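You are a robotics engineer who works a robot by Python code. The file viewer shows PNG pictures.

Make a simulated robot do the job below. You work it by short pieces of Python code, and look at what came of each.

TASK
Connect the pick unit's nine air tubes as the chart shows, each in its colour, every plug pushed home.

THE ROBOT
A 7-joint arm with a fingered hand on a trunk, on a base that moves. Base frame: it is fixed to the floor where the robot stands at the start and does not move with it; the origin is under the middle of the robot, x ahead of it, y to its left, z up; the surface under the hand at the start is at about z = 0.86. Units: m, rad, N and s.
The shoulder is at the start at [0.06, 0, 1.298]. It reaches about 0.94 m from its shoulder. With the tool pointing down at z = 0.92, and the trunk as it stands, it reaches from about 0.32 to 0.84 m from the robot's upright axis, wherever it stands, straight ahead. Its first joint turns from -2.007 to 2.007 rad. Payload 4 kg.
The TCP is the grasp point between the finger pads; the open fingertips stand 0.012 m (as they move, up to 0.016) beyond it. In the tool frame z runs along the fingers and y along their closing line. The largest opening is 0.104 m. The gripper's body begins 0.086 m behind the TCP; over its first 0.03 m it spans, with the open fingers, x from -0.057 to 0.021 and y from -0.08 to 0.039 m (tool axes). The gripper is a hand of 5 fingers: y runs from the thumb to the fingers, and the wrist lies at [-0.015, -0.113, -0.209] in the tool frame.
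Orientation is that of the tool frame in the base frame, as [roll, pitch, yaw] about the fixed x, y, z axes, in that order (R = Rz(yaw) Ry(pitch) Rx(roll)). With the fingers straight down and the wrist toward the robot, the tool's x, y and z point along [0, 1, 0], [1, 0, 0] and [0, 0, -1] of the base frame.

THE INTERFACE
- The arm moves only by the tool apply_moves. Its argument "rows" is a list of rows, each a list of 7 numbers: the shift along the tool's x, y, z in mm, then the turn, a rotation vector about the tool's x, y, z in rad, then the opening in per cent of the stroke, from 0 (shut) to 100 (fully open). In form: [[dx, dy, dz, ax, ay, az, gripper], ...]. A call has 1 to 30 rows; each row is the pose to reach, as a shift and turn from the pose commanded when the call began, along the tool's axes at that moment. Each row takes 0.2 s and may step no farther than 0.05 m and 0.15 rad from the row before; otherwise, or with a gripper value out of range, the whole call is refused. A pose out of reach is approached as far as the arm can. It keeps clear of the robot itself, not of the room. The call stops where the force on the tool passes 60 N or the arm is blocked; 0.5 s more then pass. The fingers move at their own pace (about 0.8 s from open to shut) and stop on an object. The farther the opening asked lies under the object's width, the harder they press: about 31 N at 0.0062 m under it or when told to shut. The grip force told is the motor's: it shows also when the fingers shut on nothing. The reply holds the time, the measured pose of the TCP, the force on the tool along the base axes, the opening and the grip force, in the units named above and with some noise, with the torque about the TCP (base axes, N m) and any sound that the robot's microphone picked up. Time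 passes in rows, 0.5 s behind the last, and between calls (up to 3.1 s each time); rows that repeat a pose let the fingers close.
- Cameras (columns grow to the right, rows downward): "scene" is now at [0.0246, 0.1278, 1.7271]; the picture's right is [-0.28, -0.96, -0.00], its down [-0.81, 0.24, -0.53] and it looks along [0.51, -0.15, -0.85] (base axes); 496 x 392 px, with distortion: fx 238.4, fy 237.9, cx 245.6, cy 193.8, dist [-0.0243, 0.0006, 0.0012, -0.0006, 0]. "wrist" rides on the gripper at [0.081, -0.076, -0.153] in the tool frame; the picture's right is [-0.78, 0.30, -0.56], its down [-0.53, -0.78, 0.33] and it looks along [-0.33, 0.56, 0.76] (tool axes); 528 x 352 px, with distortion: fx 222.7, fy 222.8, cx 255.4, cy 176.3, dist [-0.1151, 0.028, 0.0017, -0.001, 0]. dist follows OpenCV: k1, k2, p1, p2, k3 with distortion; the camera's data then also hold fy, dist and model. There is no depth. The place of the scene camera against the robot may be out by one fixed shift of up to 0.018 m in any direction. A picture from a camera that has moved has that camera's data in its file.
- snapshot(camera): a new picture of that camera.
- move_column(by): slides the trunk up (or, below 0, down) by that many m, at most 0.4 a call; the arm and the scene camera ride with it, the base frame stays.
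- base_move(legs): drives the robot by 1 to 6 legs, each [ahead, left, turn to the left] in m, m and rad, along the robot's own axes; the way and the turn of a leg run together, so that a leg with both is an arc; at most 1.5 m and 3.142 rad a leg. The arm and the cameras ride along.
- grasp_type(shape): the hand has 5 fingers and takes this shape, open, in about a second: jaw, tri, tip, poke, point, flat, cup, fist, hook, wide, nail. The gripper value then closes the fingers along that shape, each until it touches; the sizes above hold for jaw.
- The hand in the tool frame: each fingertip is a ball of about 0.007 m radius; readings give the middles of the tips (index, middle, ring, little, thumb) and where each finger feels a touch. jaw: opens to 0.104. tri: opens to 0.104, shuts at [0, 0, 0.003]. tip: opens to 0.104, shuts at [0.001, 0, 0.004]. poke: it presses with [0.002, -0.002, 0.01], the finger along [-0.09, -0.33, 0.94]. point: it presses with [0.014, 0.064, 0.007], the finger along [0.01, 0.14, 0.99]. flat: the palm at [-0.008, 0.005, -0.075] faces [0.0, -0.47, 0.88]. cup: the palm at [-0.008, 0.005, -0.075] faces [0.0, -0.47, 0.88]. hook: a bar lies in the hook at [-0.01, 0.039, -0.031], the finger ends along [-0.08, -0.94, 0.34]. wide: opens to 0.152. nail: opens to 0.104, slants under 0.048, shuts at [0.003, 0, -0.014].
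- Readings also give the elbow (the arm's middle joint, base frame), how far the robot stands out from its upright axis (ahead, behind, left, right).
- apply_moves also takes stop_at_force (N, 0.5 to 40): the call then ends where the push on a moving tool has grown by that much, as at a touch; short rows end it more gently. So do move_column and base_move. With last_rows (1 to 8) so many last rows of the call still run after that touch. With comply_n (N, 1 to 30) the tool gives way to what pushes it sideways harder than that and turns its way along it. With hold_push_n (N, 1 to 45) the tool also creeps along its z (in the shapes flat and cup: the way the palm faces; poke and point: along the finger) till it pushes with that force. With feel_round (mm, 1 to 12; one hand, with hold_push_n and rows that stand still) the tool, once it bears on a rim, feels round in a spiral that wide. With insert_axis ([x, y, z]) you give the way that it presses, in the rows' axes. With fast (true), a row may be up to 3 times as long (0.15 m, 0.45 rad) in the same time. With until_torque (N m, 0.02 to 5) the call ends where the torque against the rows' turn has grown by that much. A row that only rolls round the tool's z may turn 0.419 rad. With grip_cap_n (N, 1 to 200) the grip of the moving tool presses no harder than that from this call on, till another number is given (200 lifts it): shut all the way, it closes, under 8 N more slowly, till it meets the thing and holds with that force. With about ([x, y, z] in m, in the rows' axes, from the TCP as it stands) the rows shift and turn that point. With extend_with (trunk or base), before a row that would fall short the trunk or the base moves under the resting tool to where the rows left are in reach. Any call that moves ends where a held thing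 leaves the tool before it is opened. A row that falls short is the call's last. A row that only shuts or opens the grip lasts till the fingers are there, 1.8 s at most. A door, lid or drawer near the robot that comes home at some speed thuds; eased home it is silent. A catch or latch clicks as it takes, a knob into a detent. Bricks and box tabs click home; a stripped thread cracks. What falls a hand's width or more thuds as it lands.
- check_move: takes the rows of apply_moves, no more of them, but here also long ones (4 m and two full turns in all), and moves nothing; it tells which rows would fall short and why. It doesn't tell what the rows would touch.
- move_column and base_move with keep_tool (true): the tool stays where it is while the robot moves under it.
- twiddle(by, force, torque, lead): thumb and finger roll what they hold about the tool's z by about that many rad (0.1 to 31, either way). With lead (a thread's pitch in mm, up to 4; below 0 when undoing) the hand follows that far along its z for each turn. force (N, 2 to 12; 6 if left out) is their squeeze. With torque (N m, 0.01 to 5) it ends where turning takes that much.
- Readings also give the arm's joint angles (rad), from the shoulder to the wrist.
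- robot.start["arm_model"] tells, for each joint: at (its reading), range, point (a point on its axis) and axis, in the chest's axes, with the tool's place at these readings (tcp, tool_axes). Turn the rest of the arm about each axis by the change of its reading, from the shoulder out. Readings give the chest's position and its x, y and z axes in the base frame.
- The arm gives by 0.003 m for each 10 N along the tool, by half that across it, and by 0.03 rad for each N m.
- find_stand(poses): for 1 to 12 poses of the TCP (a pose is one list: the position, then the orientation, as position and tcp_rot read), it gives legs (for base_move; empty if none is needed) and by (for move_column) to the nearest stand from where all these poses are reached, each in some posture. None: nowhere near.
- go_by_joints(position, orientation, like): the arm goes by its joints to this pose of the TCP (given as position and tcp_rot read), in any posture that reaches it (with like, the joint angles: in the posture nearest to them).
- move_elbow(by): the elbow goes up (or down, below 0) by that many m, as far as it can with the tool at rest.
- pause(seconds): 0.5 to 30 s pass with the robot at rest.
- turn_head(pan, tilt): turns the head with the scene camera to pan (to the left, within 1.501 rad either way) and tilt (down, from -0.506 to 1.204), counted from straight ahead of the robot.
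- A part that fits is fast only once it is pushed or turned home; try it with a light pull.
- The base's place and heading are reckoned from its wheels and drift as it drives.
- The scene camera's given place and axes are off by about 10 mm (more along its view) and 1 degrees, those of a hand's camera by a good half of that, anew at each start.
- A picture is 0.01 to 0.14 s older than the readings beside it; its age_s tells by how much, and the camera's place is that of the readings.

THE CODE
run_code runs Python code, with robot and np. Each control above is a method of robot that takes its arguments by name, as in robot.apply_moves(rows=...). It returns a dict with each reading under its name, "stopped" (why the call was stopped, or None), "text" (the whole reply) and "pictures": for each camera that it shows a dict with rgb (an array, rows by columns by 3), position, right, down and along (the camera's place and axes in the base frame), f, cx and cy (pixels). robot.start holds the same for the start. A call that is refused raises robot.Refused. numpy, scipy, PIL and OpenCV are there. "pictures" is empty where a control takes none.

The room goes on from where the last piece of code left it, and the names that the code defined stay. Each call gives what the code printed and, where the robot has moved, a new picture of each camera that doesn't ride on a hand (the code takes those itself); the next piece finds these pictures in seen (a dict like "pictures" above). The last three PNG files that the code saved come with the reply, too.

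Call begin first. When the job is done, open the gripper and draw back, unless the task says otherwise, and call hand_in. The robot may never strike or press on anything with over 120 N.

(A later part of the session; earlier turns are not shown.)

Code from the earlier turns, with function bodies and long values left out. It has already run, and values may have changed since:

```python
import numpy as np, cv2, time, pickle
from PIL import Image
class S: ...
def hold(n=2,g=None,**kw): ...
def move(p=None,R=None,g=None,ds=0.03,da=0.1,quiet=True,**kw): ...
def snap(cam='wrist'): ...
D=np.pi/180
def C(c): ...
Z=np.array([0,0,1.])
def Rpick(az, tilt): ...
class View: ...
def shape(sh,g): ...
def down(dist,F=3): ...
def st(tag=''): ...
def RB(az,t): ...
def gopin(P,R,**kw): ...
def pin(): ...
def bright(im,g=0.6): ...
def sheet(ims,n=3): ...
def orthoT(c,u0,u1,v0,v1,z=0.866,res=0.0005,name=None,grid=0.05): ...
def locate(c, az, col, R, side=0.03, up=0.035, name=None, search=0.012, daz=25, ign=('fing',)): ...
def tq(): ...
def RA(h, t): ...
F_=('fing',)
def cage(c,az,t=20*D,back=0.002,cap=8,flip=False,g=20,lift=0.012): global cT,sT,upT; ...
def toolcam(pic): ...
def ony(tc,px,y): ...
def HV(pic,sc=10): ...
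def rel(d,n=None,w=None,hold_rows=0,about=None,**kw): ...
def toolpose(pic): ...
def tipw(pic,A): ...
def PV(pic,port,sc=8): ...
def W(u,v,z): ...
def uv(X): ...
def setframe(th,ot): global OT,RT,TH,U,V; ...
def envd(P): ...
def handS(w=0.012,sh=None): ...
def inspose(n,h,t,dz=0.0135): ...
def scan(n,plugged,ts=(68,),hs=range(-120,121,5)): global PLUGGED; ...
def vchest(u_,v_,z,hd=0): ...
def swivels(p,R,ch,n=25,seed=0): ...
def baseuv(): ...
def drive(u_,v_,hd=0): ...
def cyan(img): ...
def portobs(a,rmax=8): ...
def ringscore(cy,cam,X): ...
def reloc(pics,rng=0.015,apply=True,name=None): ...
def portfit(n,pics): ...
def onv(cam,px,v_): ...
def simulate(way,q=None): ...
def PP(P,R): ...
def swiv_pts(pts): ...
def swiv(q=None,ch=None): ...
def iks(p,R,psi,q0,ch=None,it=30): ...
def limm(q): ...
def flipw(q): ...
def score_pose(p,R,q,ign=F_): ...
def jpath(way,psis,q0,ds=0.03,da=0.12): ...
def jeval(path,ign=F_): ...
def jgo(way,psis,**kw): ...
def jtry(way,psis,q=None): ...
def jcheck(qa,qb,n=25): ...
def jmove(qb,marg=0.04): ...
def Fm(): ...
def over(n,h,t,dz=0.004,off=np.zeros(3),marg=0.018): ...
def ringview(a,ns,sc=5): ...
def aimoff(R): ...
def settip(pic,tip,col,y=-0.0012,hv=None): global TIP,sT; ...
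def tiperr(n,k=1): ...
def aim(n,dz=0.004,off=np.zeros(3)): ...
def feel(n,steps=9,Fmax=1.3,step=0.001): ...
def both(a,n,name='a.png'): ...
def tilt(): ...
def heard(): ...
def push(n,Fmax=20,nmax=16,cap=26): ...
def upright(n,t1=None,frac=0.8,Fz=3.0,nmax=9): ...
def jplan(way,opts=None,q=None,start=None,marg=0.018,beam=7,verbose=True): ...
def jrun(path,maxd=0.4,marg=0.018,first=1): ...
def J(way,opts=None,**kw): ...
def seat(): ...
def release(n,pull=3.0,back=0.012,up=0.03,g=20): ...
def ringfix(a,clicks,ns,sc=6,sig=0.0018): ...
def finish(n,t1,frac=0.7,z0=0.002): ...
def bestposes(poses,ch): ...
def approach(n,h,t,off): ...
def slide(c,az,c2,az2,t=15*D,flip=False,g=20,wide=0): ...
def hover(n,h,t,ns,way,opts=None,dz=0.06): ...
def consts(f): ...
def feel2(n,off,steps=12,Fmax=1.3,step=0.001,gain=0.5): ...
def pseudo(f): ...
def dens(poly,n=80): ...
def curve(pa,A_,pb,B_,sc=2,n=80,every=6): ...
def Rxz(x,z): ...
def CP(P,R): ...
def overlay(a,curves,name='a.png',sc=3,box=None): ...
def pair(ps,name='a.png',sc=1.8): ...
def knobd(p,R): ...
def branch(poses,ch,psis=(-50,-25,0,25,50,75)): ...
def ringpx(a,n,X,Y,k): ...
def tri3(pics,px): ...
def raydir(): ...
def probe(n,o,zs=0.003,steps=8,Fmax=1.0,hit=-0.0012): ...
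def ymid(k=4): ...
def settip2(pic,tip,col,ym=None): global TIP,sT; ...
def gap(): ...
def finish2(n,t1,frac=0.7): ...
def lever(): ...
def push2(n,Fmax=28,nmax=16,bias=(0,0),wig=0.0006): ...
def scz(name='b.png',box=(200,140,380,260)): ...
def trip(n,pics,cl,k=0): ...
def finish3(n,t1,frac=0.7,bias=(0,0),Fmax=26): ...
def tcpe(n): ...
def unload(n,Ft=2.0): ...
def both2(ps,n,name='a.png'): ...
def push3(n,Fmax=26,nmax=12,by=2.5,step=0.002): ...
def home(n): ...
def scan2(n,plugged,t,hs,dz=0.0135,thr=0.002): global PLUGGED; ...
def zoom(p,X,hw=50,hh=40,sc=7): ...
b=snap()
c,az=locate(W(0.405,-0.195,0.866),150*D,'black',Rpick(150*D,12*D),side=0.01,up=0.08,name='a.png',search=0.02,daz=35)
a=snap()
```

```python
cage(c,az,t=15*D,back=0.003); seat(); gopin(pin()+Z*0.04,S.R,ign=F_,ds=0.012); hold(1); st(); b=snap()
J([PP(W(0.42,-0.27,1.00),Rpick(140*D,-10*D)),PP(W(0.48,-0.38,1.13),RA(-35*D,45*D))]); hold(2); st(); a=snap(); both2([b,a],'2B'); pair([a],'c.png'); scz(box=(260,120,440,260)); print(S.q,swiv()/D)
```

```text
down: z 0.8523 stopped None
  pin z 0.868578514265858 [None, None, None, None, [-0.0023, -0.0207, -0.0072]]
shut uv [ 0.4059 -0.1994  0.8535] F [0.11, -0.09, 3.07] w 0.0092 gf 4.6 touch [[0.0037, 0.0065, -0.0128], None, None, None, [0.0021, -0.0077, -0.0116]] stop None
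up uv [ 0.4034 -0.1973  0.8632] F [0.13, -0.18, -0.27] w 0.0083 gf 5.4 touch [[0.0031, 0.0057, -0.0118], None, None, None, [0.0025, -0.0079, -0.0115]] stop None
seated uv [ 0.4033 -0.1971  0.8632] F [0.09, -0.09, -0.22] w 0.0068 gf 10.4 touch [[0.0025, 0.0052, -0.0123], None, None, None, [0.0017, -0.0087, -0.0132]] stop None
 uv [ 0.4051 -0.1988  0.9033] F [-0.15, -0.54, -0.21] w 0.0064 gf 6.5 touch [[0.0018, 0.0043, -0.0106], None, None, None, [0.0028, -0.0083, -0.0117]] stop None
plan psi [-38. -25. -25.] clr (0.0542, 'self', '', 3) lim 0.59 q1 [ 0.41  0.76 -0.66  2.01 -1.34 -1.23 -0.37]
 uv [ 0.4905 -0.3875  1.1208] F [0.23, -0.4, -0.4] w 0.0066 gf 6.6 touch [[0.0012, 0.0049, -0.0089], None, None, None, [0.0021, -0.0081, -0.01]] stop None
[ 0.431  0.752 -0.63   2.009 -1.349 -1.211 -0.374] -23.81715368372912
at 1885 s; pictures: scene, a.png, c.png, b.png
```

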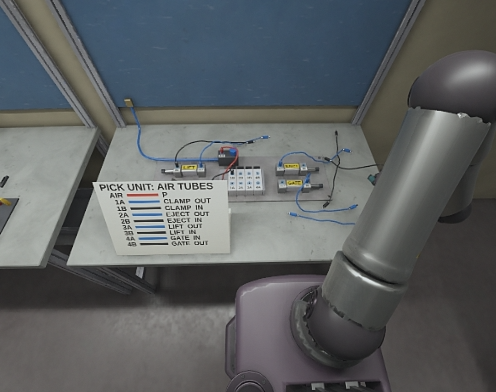

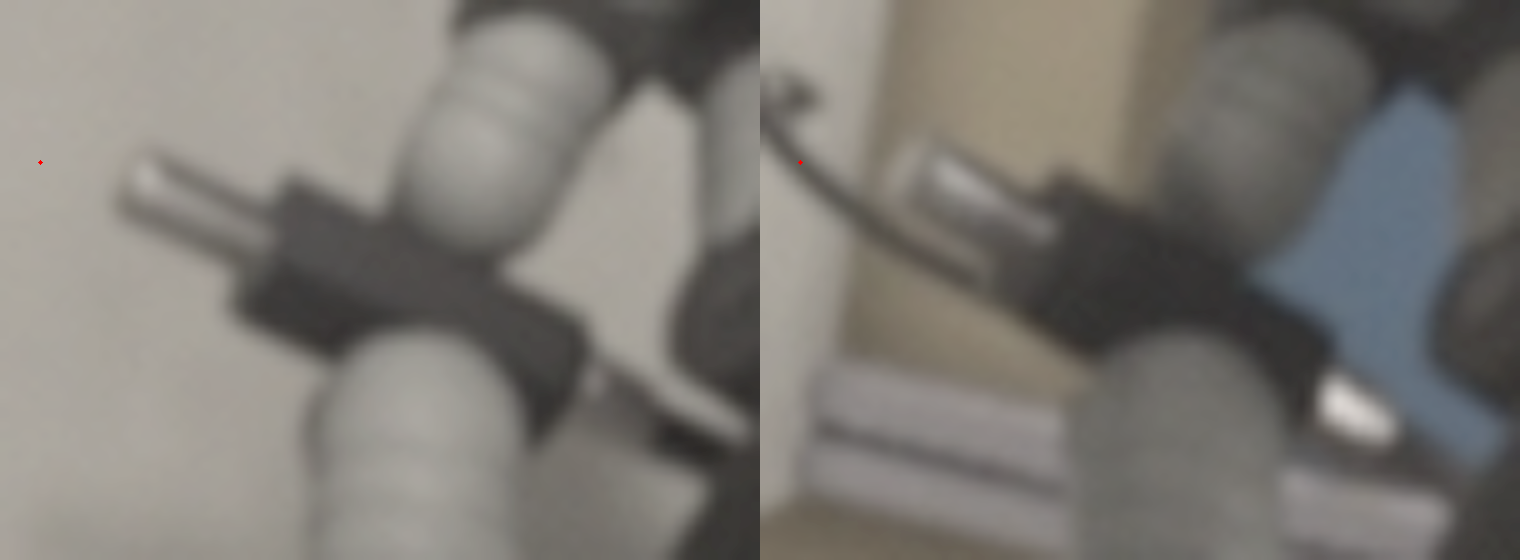

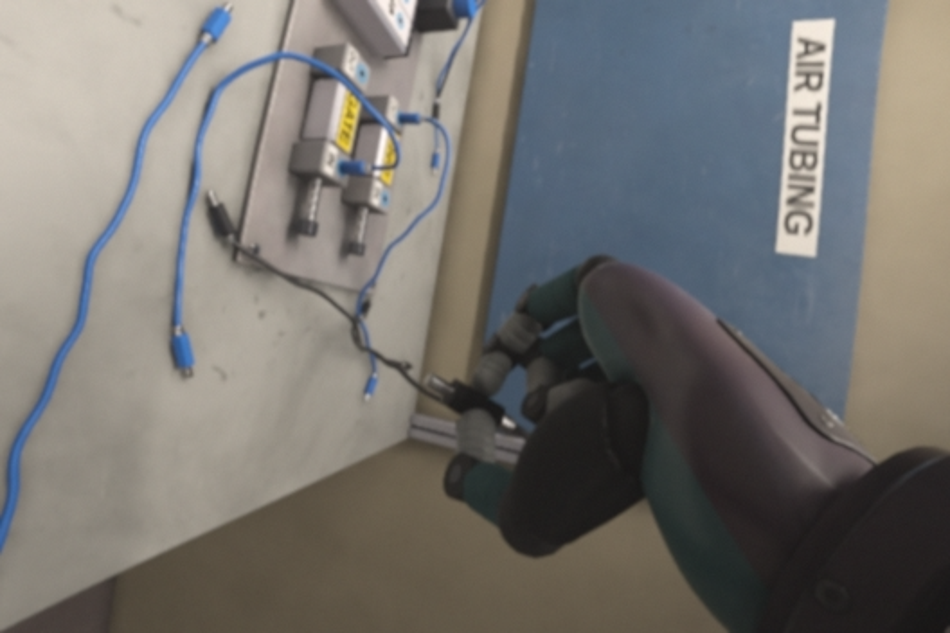

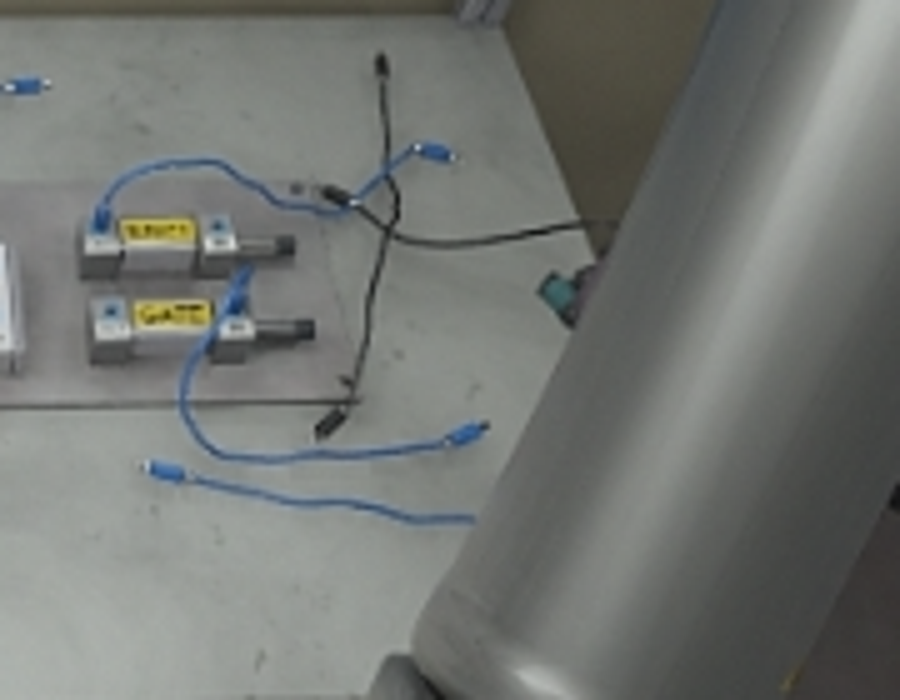

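```python
J([PP(W(0.52,-0.42,1.24),RA(-25*D,55*D))]); hold(3); st(); b=snap(); scz(box=(260,120,440,260),name='c.png')
J([PP(W(0.55,-0.43,1.33),RA(-15*D,60*D))]); hold(5); st(); a=snap(); pair([b,a]); scz(box=(260,120,440,260)); print(S.q,swiv()/D)
```

```text
plan psi [-24. -25.] clr (0.1385, 'self', '', 0) lim 0.61 q1 [ 0.43  0.68 -0.73  1.78 -1.48 -1.4  -0.26]
 uv [ 0.5323 -0.4265  1.2333] F [0.25, -0.09, -0.4] w 0.0061 gf 15.0 touch [[0.0008, 0.0039, -0.0095], None, None, None, [0.0011, -0.008, -0.0098]] stop None
plan psi [-24. -25.] clr (0.1842, 'self', '', 0) lim 0.44 q1 [ 0.47  0.65 -0.74  1.54 -1.56 -1.57 -0.14]
 uv [ 0.5634 -0.434   1.325 ] F [0.22, -0.09, -0.59] w 0.0061 gf 13.9 touch [[0.001, 0.0041, -0.0094], None, None, None, [0.0008, -0.0079, -0.0102]] stop None
[ 0.48   0.637 -0.721  1.539 -1.573 -1.557 -0.136] -24.054653079520584
at 1892 s; pictures: scene, c.png, a.png, b.png
```

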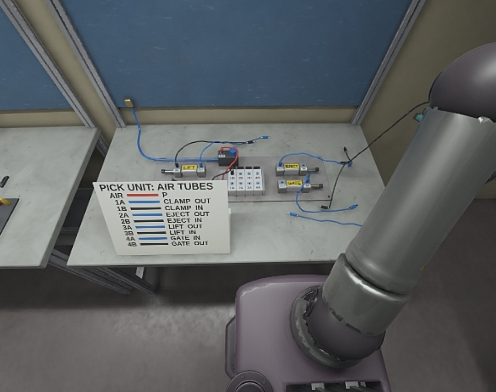

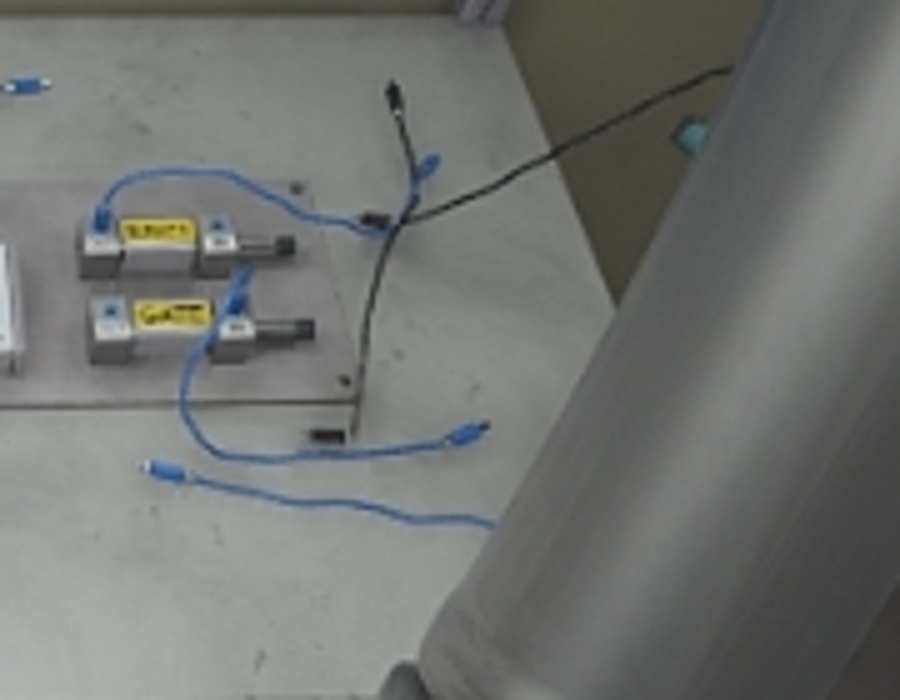

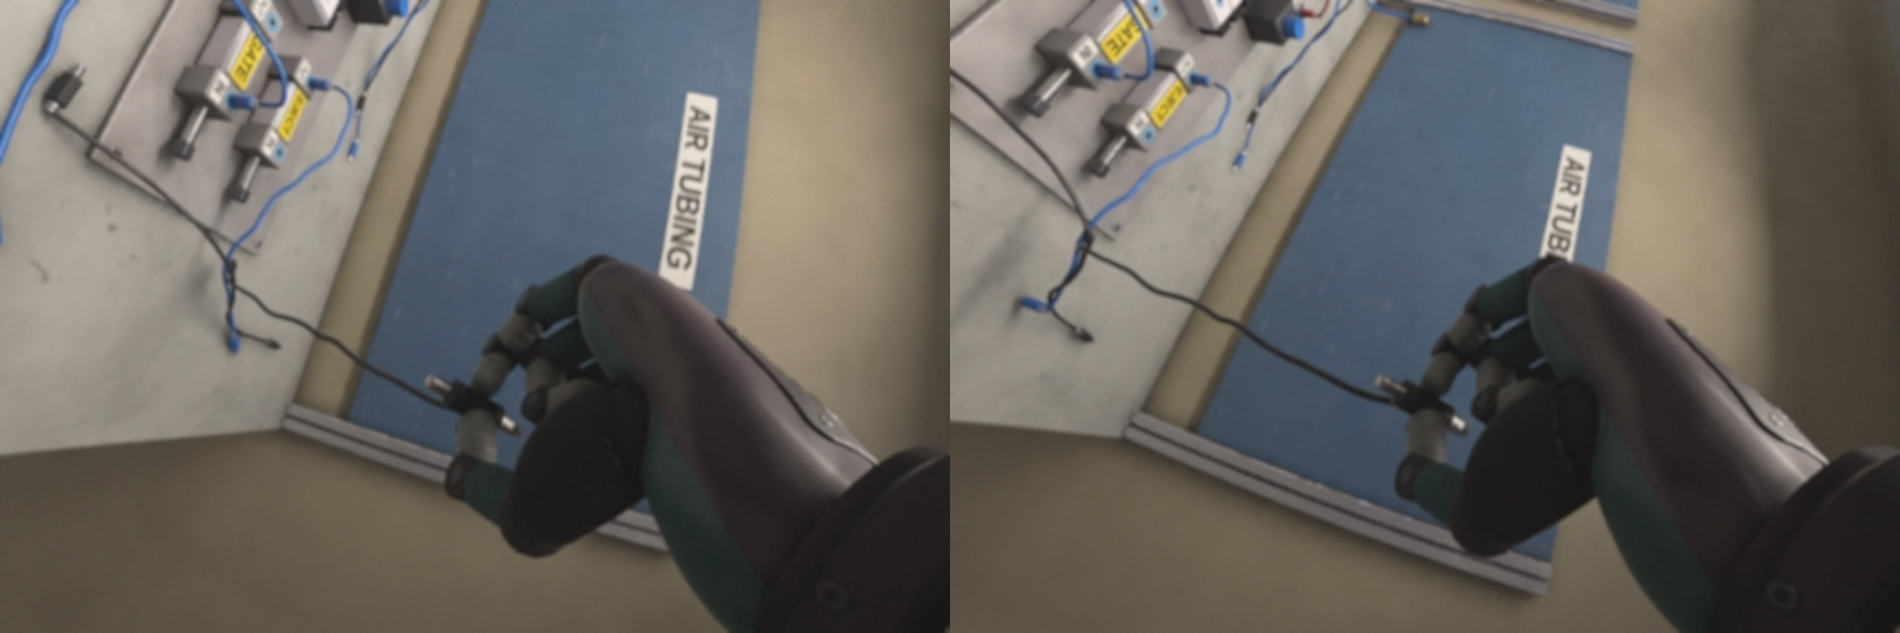

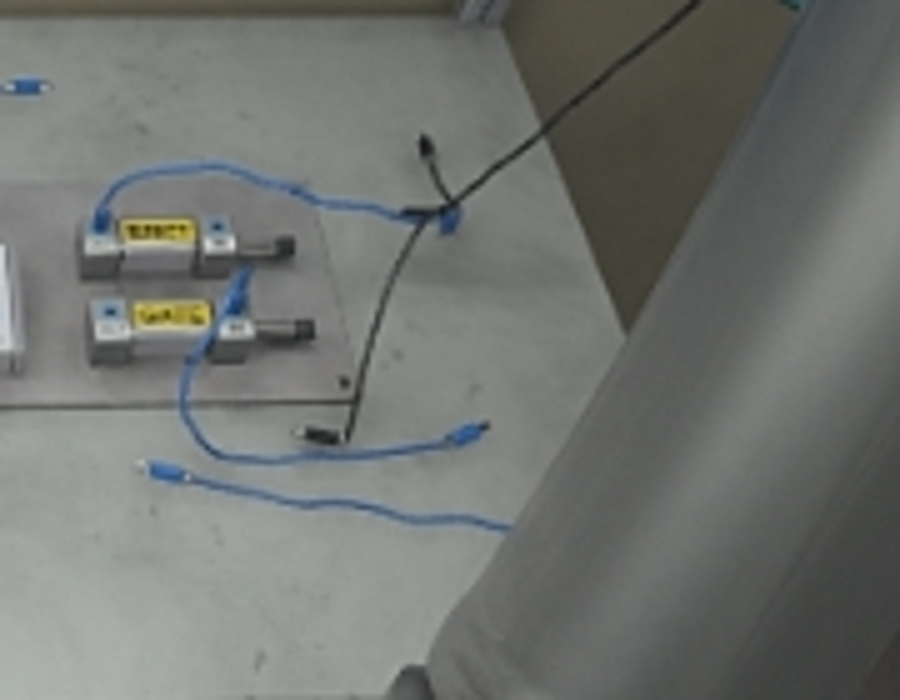

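```python
J([PP(W(0.48,-0.48,1.24),RA(0*D,60*D)),PP(W(0.40,-0.52,1.18),RA(10*D,60*D))]); hold(3); st(); b=snap(); scz(box=(260,120,440,260),name='c.png')
pair([b]); print(S.q,swiv()/D)
```

```text
plan psi [-24.   0.  20.] clr (0.1293, 'self', '', 7) lim 0.32 q1 [ 1.49  1.07  0.4   1.14 -2.54 -1.66 -0.33]
Traceback (most recent call last):
  File "code188", line 2, in <module>
    J([PP(W(0.48,-0.48,1.24),RA(0*D,60*D)),PP(W(0.40,-0.52,1.18),RA(10*D,60*D))]); hold(3); st(); b=snap(); scz(box=(260,120,440,260),name='c.png')
    ~^^^^^^^^^^^^^^^^^^^^^^^^^^^^^^^^^^^^^^^^^^^^^^^^^^^^^^^^^^^^^^^^^^^^^^^^^^^^
Unsafe: stopped the held thing left the tool; the commanded pose is now the measured one
at 1896 s; pictures: scene
```

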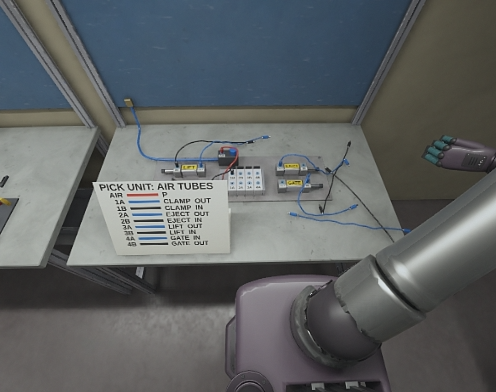

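```python
print(S.r['text']); st(); scz(box=(270,120,450,270))
a=snap(); pair([a])
```

```text
time_s: 1896.1
position: [0.5874, -0.3695, 1.2489]
tcp_rot: [3.13, 1.036, -3.015]
force: [0.4, 0.0, 0.2]
wrist_torque: [-0.04, 0.01, -0.01]
gripper_width: 0.0001
grip_force: 5.2
shape: nail
fingertips: [[0.0043, 0.0057, -0.013], [-0.0085, -0.0039, -0.0463], [-0.0256, -0.0071, -0.0563], [-0.0358, -0.0091, -0.0624], [0.003, -0.0078, -0.0149]]
joint angles: [1.011, 0.764, -0.155, 1.396, -1.953, -1.581, -0.302]
elbow: [0.2778, -0.2568, 1.5632]
trunk travel left (down, up): [-0.889, 0.101]
robot x, y, heading: [0.0553, -0.0873, 0.174]
stands out: [0.474, 0.276, 0.276, 0.54]
chest position: [0.0581, -0.0869, 1.3083]
chest axes: [[0.9851, 0.172, -0.0015], [-0.172, 0.9851, 0.0], [0.0014, 0.0003, 1.0]]
head pan, tilt: [0.002, 0.998]
heard: thud
stopped: the held thing left the tool; the commanded pose is now the measured one
 uv [ 0.509  -0.4673  1.2489] F [0.4, 0.0, 0.2] w 0.0001 gf 5.2 touch None stop the held thing left the tool; the commanded pose is now the measured one
   >> heard: thud
at 1896 s; pictures: b.png, a.png
```

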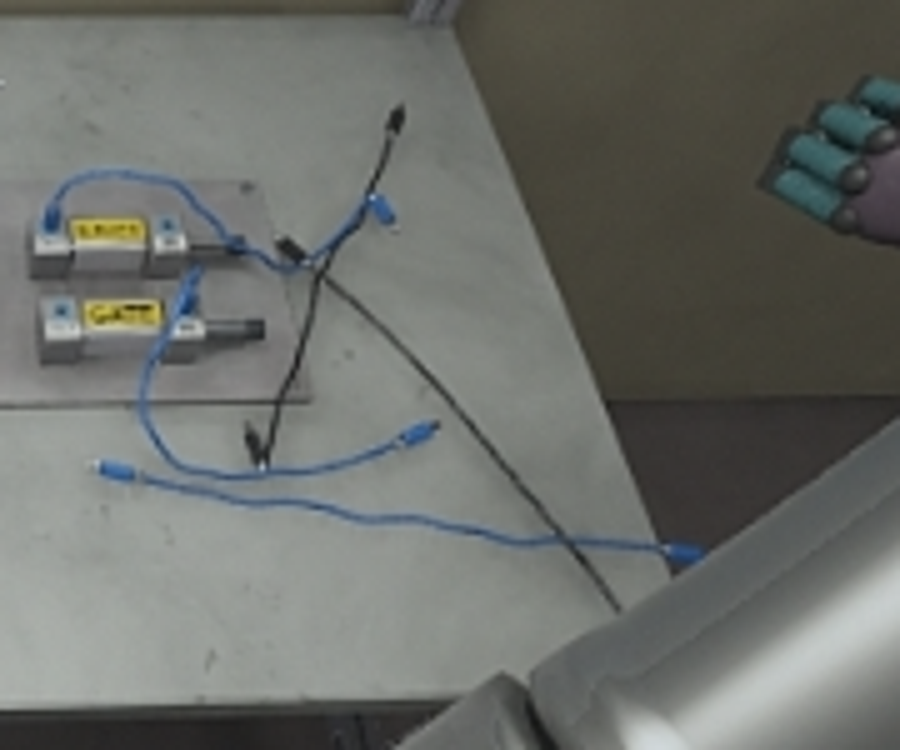

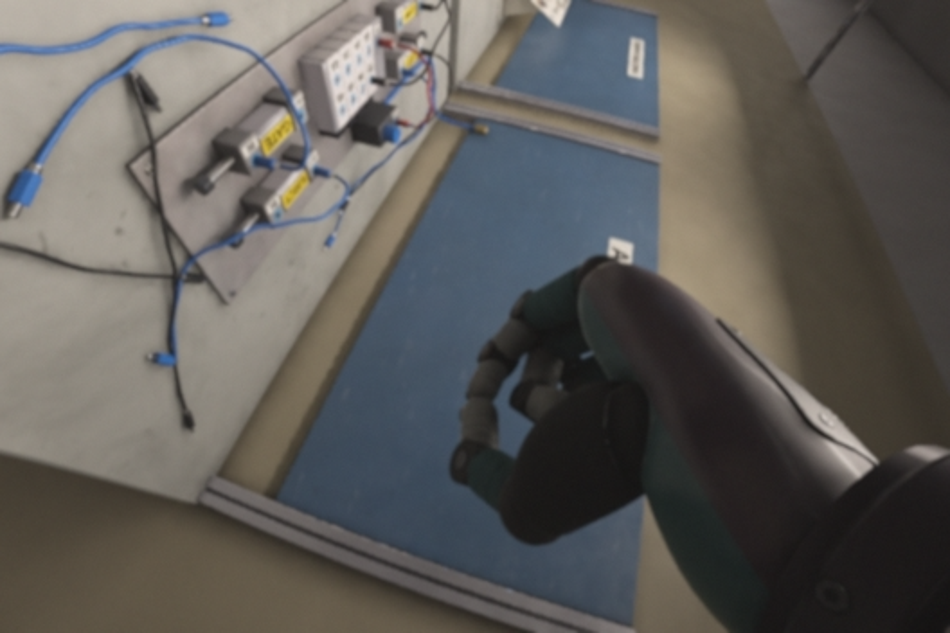

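```python
hold(3,20)
J([PP(W(0.50,-0.50,1.15),Rpick(170*D,-15*D)),PP(W(0.48,-0.55,1.06),Rpick(160*D,0))]); hold(3); b=snap()
orthoT(C(b),0.28,0.66,-0.68,-0.22,res=0.0005,name='c.png')
J([PP(W(0.68,-0.42,1.03),Rpick(120*D,0))]); hold(3); a=snap(); pair([b,a])
orthoT(C(a),0.50,0.98,-0.58,-0.15,res=0.0005,name='b.png')
```

```text
plan psi [ -6. -25. -25.] clr (0.0738, 'self', '', 9) lim 0.29 q1 [ 0.88  1.41 -0.44  0.53 -2.24 -1.72  0.76]
plan psi [-28. -25.] clr (0.0775, 'self', '', 0) lim 0.37 q1 [ 0.49  1.32 -0.45  0.84 -1.9  -1.07  1.37]
at 1908 s; pictures: scene, c.png, a.png, b.png
```

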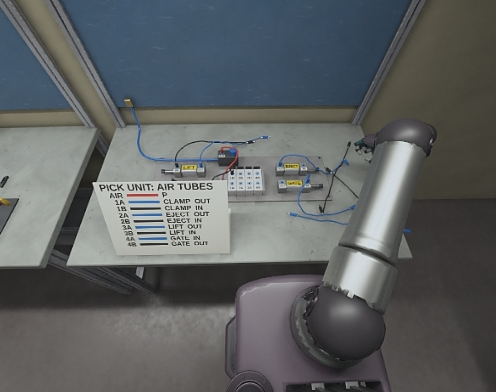

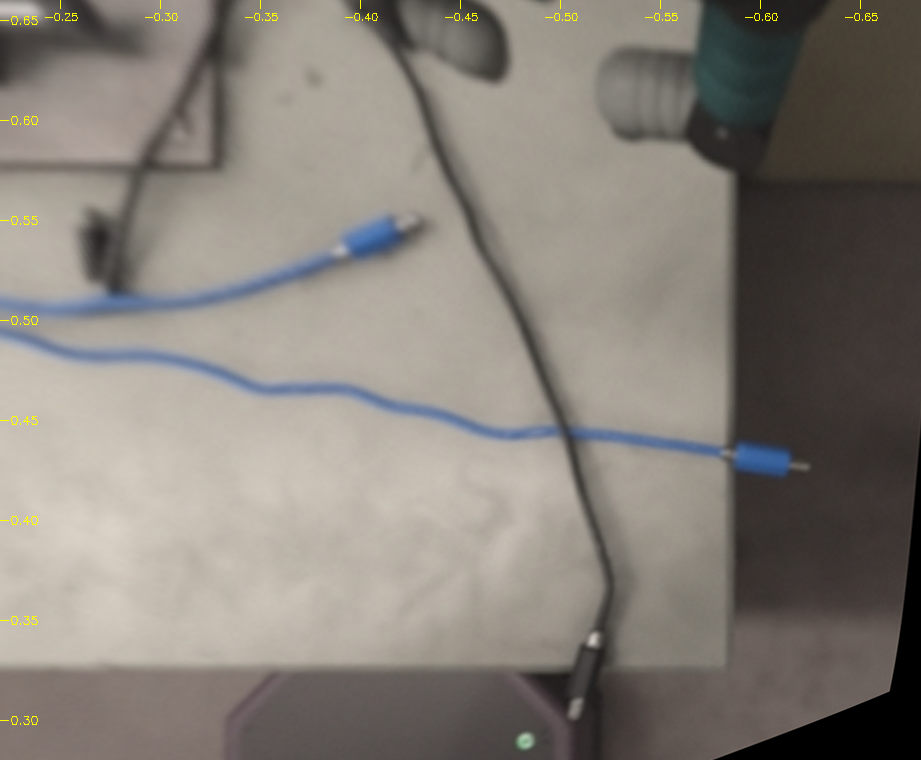

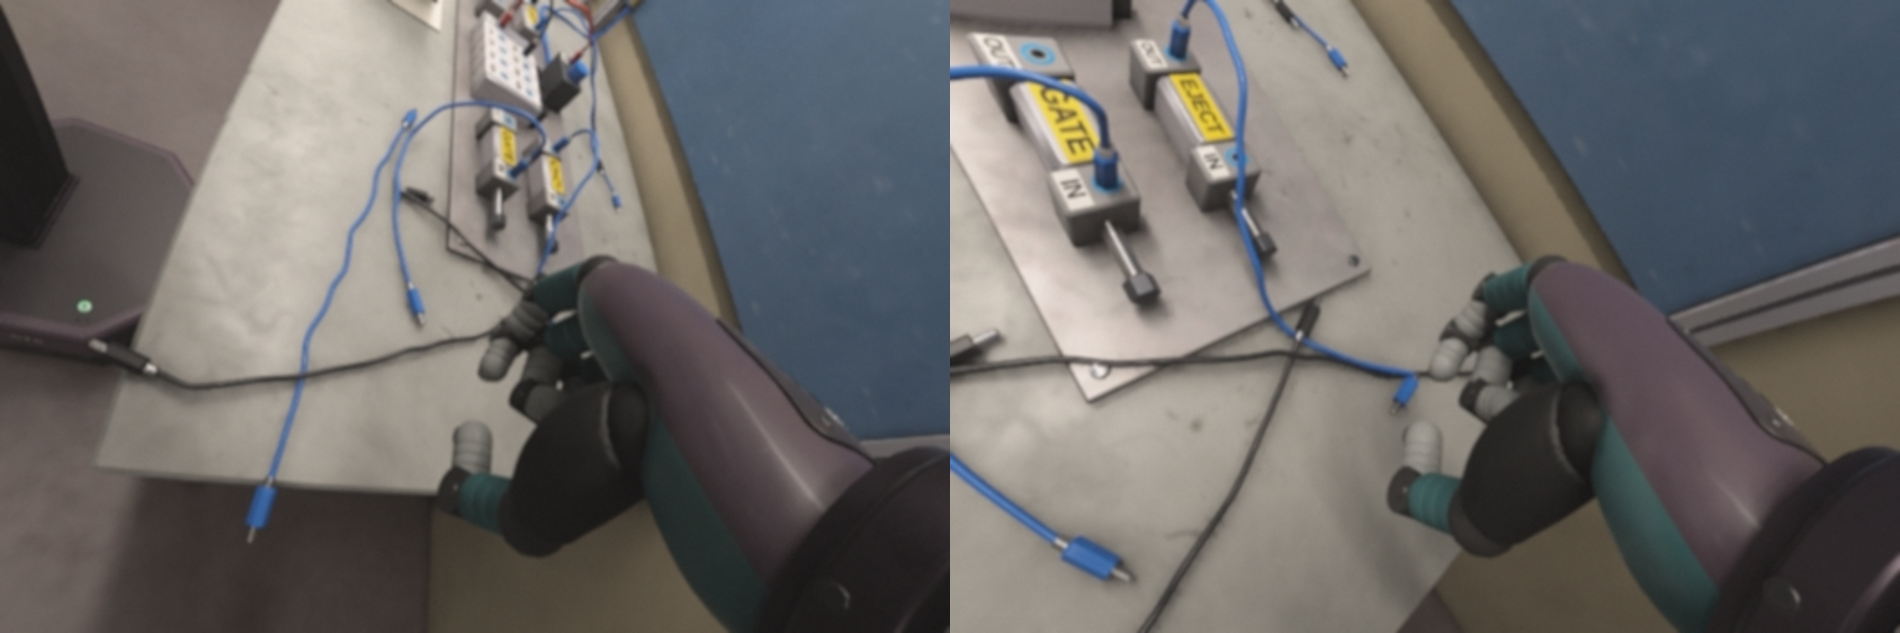

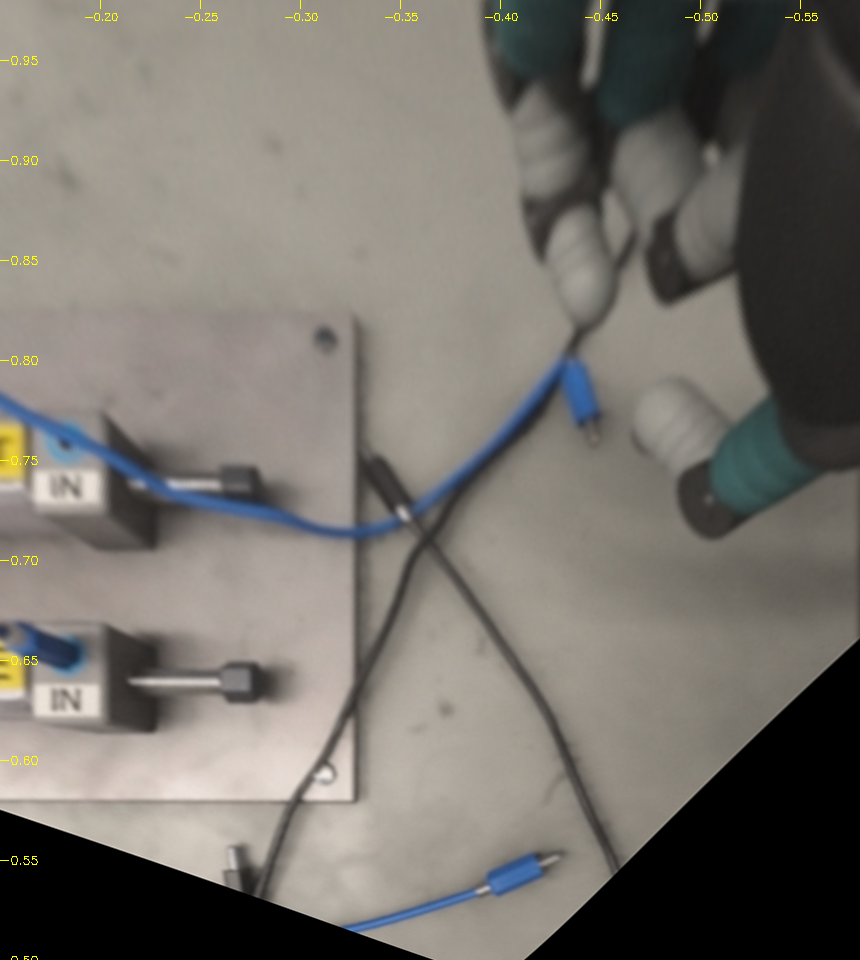

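```python
J([PP(W(0.62,-0.36,1.08),Rpick(150*D,0))]); drive(0.22,-0.17); shape('tip',16)
R=Rpick(195*D,5*D)
J([PP(W(0.80,-0.44,0.97),R)]); hold(3); a=snap(); pair([a]); orthoT(C(a),0.66,0.92,-0.54,-0.28,res=0.0003,name='b.png'); print(S.q,swiv()/D); reloc([a])
```

```text
plan psi [-25. -25.] clr (0.1006, 'self', '', 0) lim 0.64 q1 [ 0.42  1.16 -0.48  1.04 -2.03 -1.36  0.96]
base (array([ 0.2217, -0.1677]), np.float64(-0.00708091461979013)) None
Traceback (most recent call last):
  File "code191", line 4, in <module>
    J([PP(W(0.80,-0.44,0.97),R)]); hold(3); a=snap(); pair([a]); orthoT(C(a),0.66,0.92,-0.54,-0.28,res=0.0003,name='b.png'); print(S.q,swiv()/D); reloc([a])
    ~^^^^^^^^^^^^^^^^^^^^^^^^^^^^
Unsafe: no way to waypoint 0: [(-25, 'lim', np.float64(-1.67), np.float64(0.029)), (0, 'lim', np.float64(-1.89), np.float64(0.019)), (20, 'lim', np.float64(-0.1), np.float64(0.026)), (40, 'lim', np.float64(-2.56), np.float64(0.007)), (60, 'lim', np.float64(-2.83), np.float64(0.008)), (80, 'lim', np.float64(-1.16), np.float64(0.032))]
at 1915 s; pictures: scene
```

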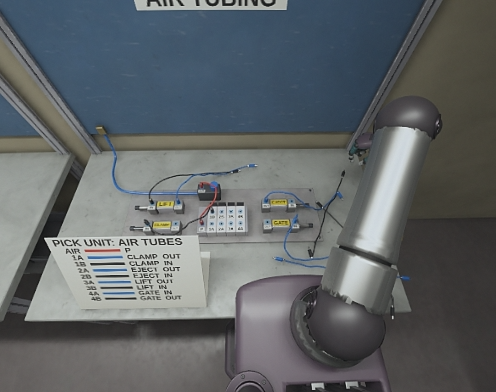

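```python
R=Rpick(15*D,0*D)
J([PP(W(0.78,-0.43,1.04),Rpick(80*D,0)),PP(W(0.77,-0.45,0.97),R)]); hold(3); a=snap(); pair([a]); orthoT(C(a),0.68,0.94,-0.54,-0.28,res=0.0003,name='b.png'); print(S.q,swiv()/D)
```

```text
plan psi [-25.  20.  40.] clr (0.0999, 'self', '', 17) lim 0.67 q1 [ 0.87  1.25  0.7   1.57 -1.9   0.99  2.18]
[ 0.826  1.218  0.641  1.571 -1.852  0.944  2.201] 35.875819984322625
at 1925 s; pictures: scene, a.png, b.png
```

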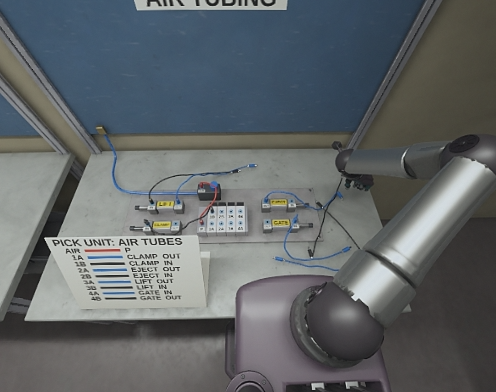

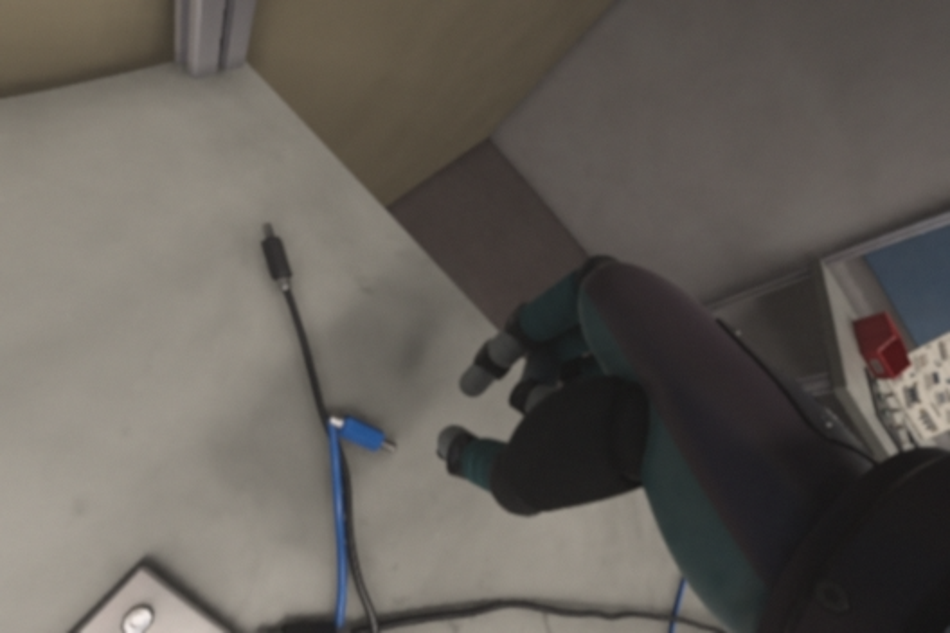

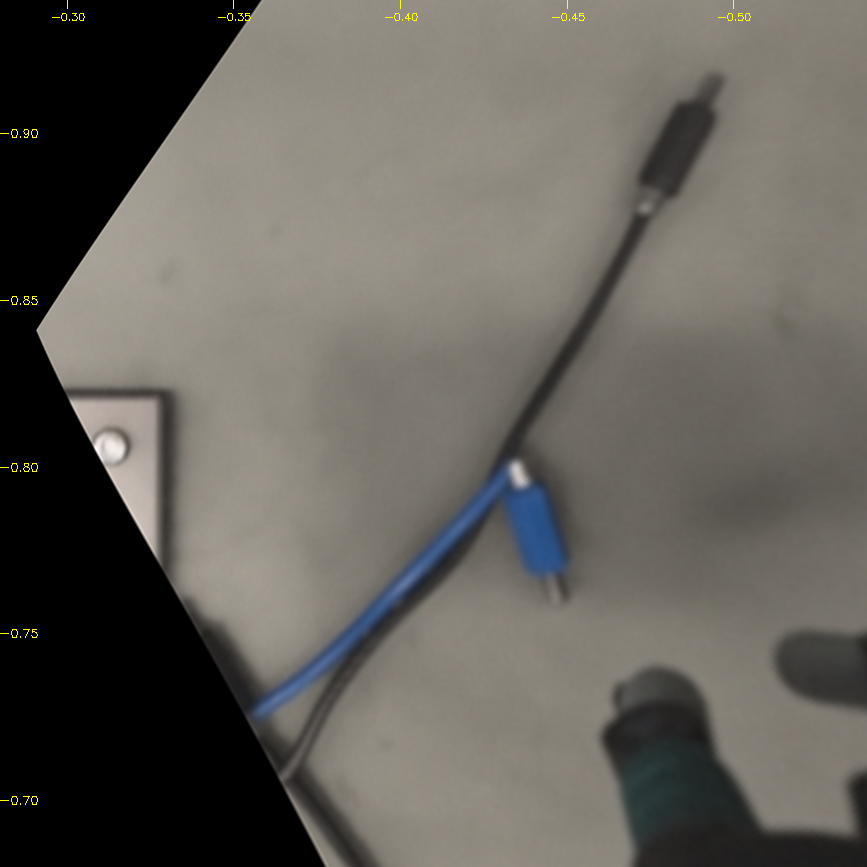

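```python
c=W(0.7775,-0.443,0.866); az=196*D; R=Rpick(16*D,5*D)
hold(3,15); gopin(c+Z*0.035,R,ign=F_); gopin(c+Z*0.017,R,ign=F_); hold(1); b=snap(); down(0.018,2.5)
hold(6,0,grip_cap_n=6); st('pinch')
try:
    move(S.p+Z*0.012,ds=0.004); st('up'); a=snap()
except Exception as e: print(e); a=snap()
pair([b,a]); both(a,'EI','b.png')
```

```text
down: z 0.8725 stopped None
pinch uv [ 0.7776 -0.4447  0.8729] F [-0.14, 0.21, 0.82] w 0.009 gf 5.3 touch [[-0.0002, 0.007, 0.0054], None, None, None, [0.0008, -0.0062, 0.0056]] stop None
up uv [ 0.7778 -0.4439  0.8836] F [0.2, -0.4, -0.3] w 0.0088 gf 5.0 touch [[-0.0001, 0.0069, 0.005], None, None, None, [0.001, -0.0062, 0.0058]] stop None
at 1935 s; pictures: scene, a.png, b.png
```

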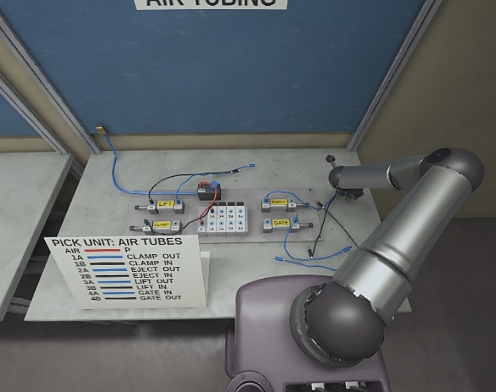

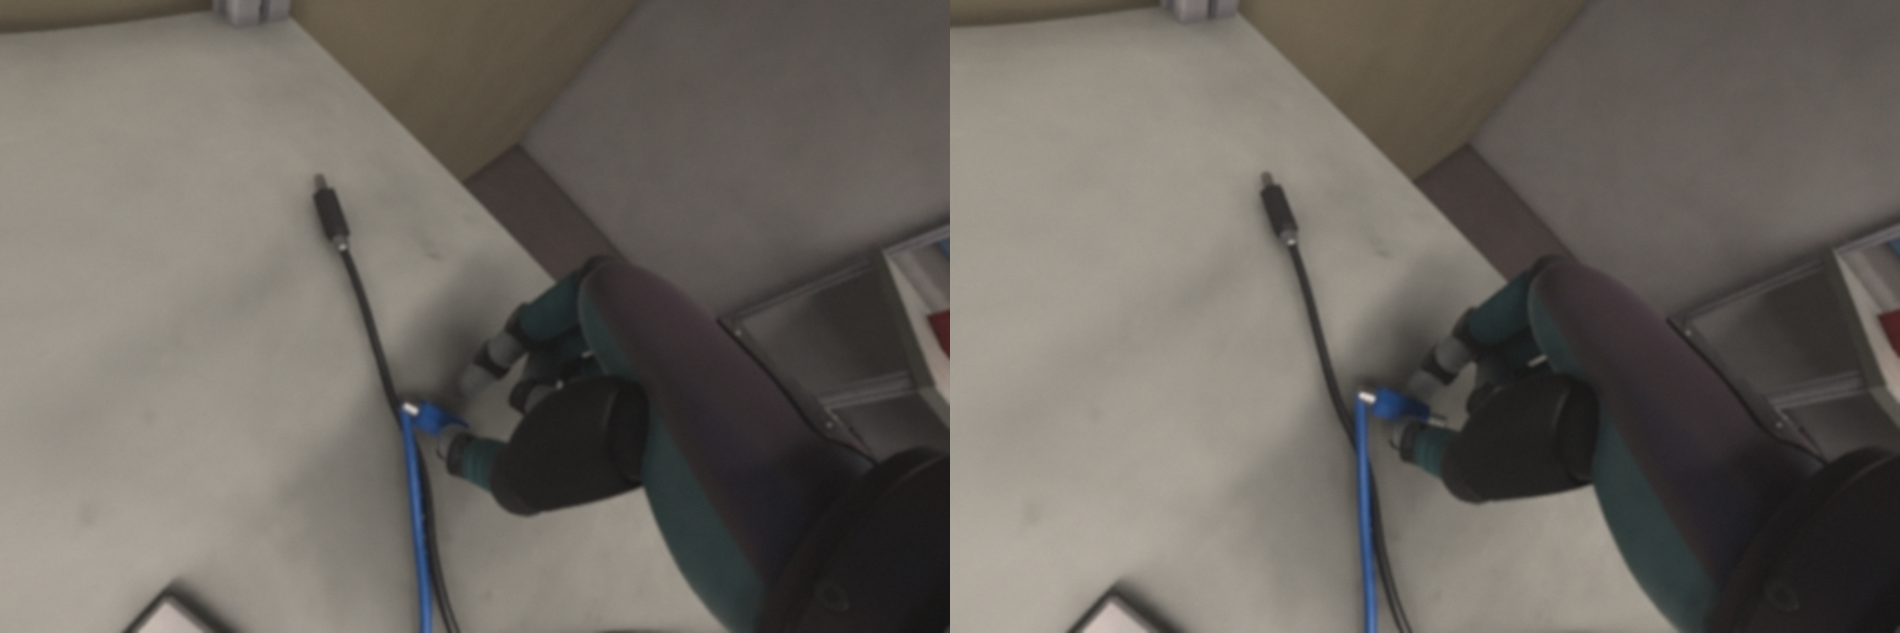

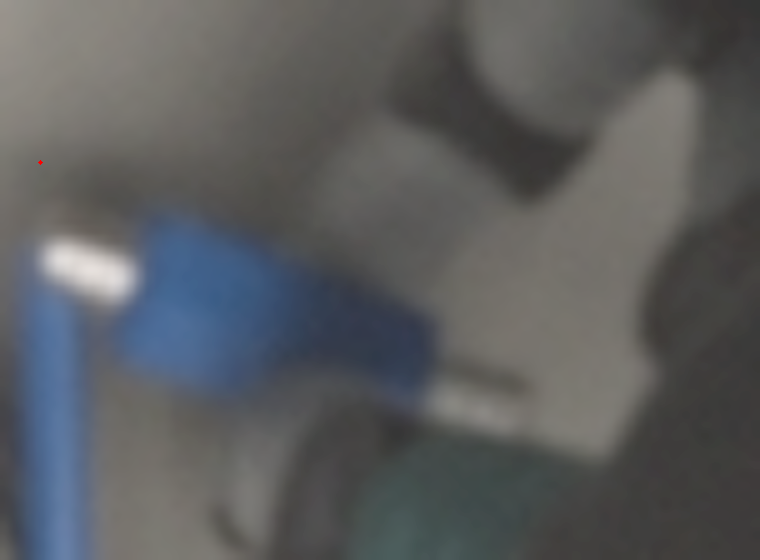

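```python
R=S.R.copy()
try:
    gopin(W(0.80,-0.43,0.889),R,ign=F_,ds=0.006); gopin(W(0.86,-0.40,0.889),Rpick(30*D,5*D),ign=F_,ds=0.008,chunk=20); b=snap(); st()
    gopin(W(0.905,-0.365,0.885),Rpick(45*D,5*D),ign=F_,ds=0.008,chunk=20); st()
    down(0.02,2.0); hold(4,20); rel(Z*0.03,n=4); rel(Z*0.05,n=4)
except Exception as e: print('X',e)
hold(2); a=snap(); pair([b,a]); scz(box=(240,140,420,290))
```

```text
X stopped: stopped in row 1: the held thing left the tool; the commanded pose is now the measured one
at 1939 s; pictures: scene, a.png, b.png
```

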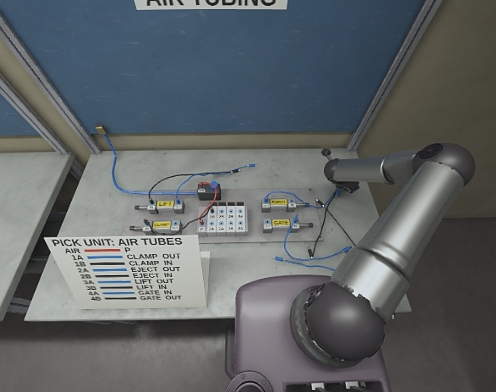

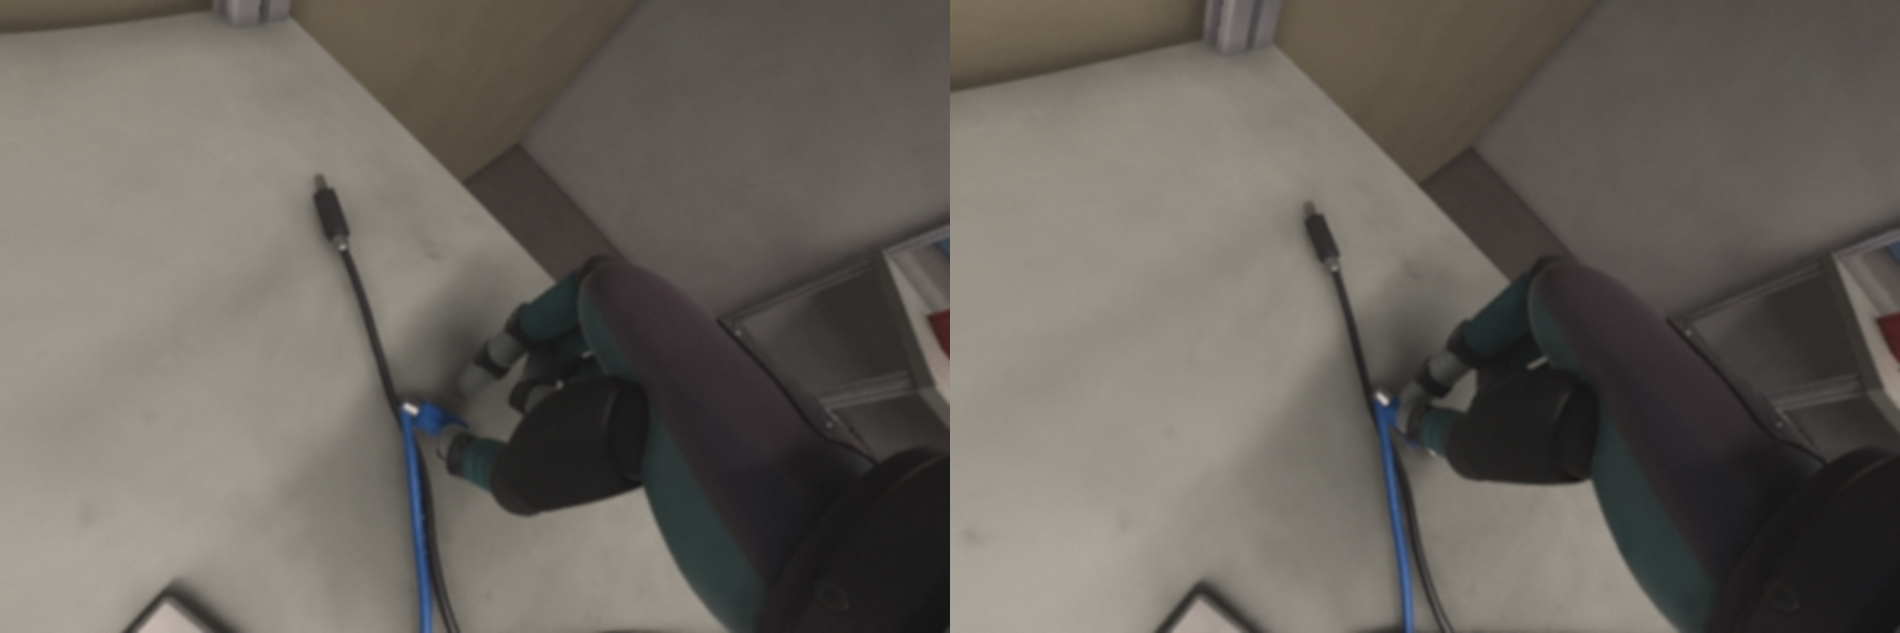

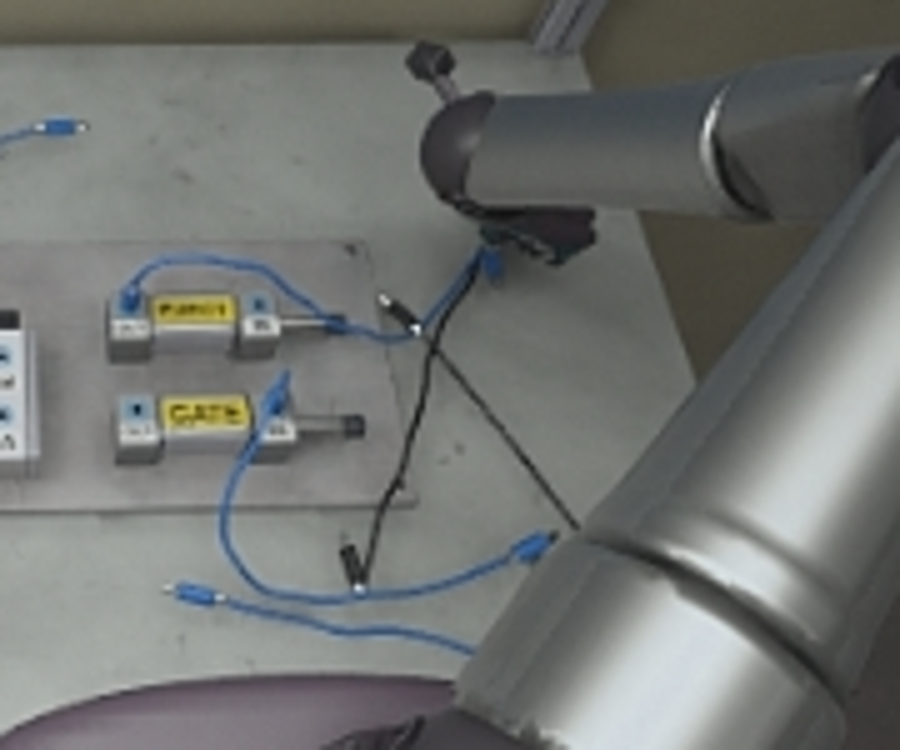

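```python
hold(3,15); gopin(W(0.77,-0.45,0.96),Rpick(15*D,0),ign=F_); hold(2); a=snap(); orthoT(C(a),0.70,0.92,-0.52,-0.32,res=0.0003,name='b.png')
```

```text
at 1942 s; pictures: scene, b.png
```

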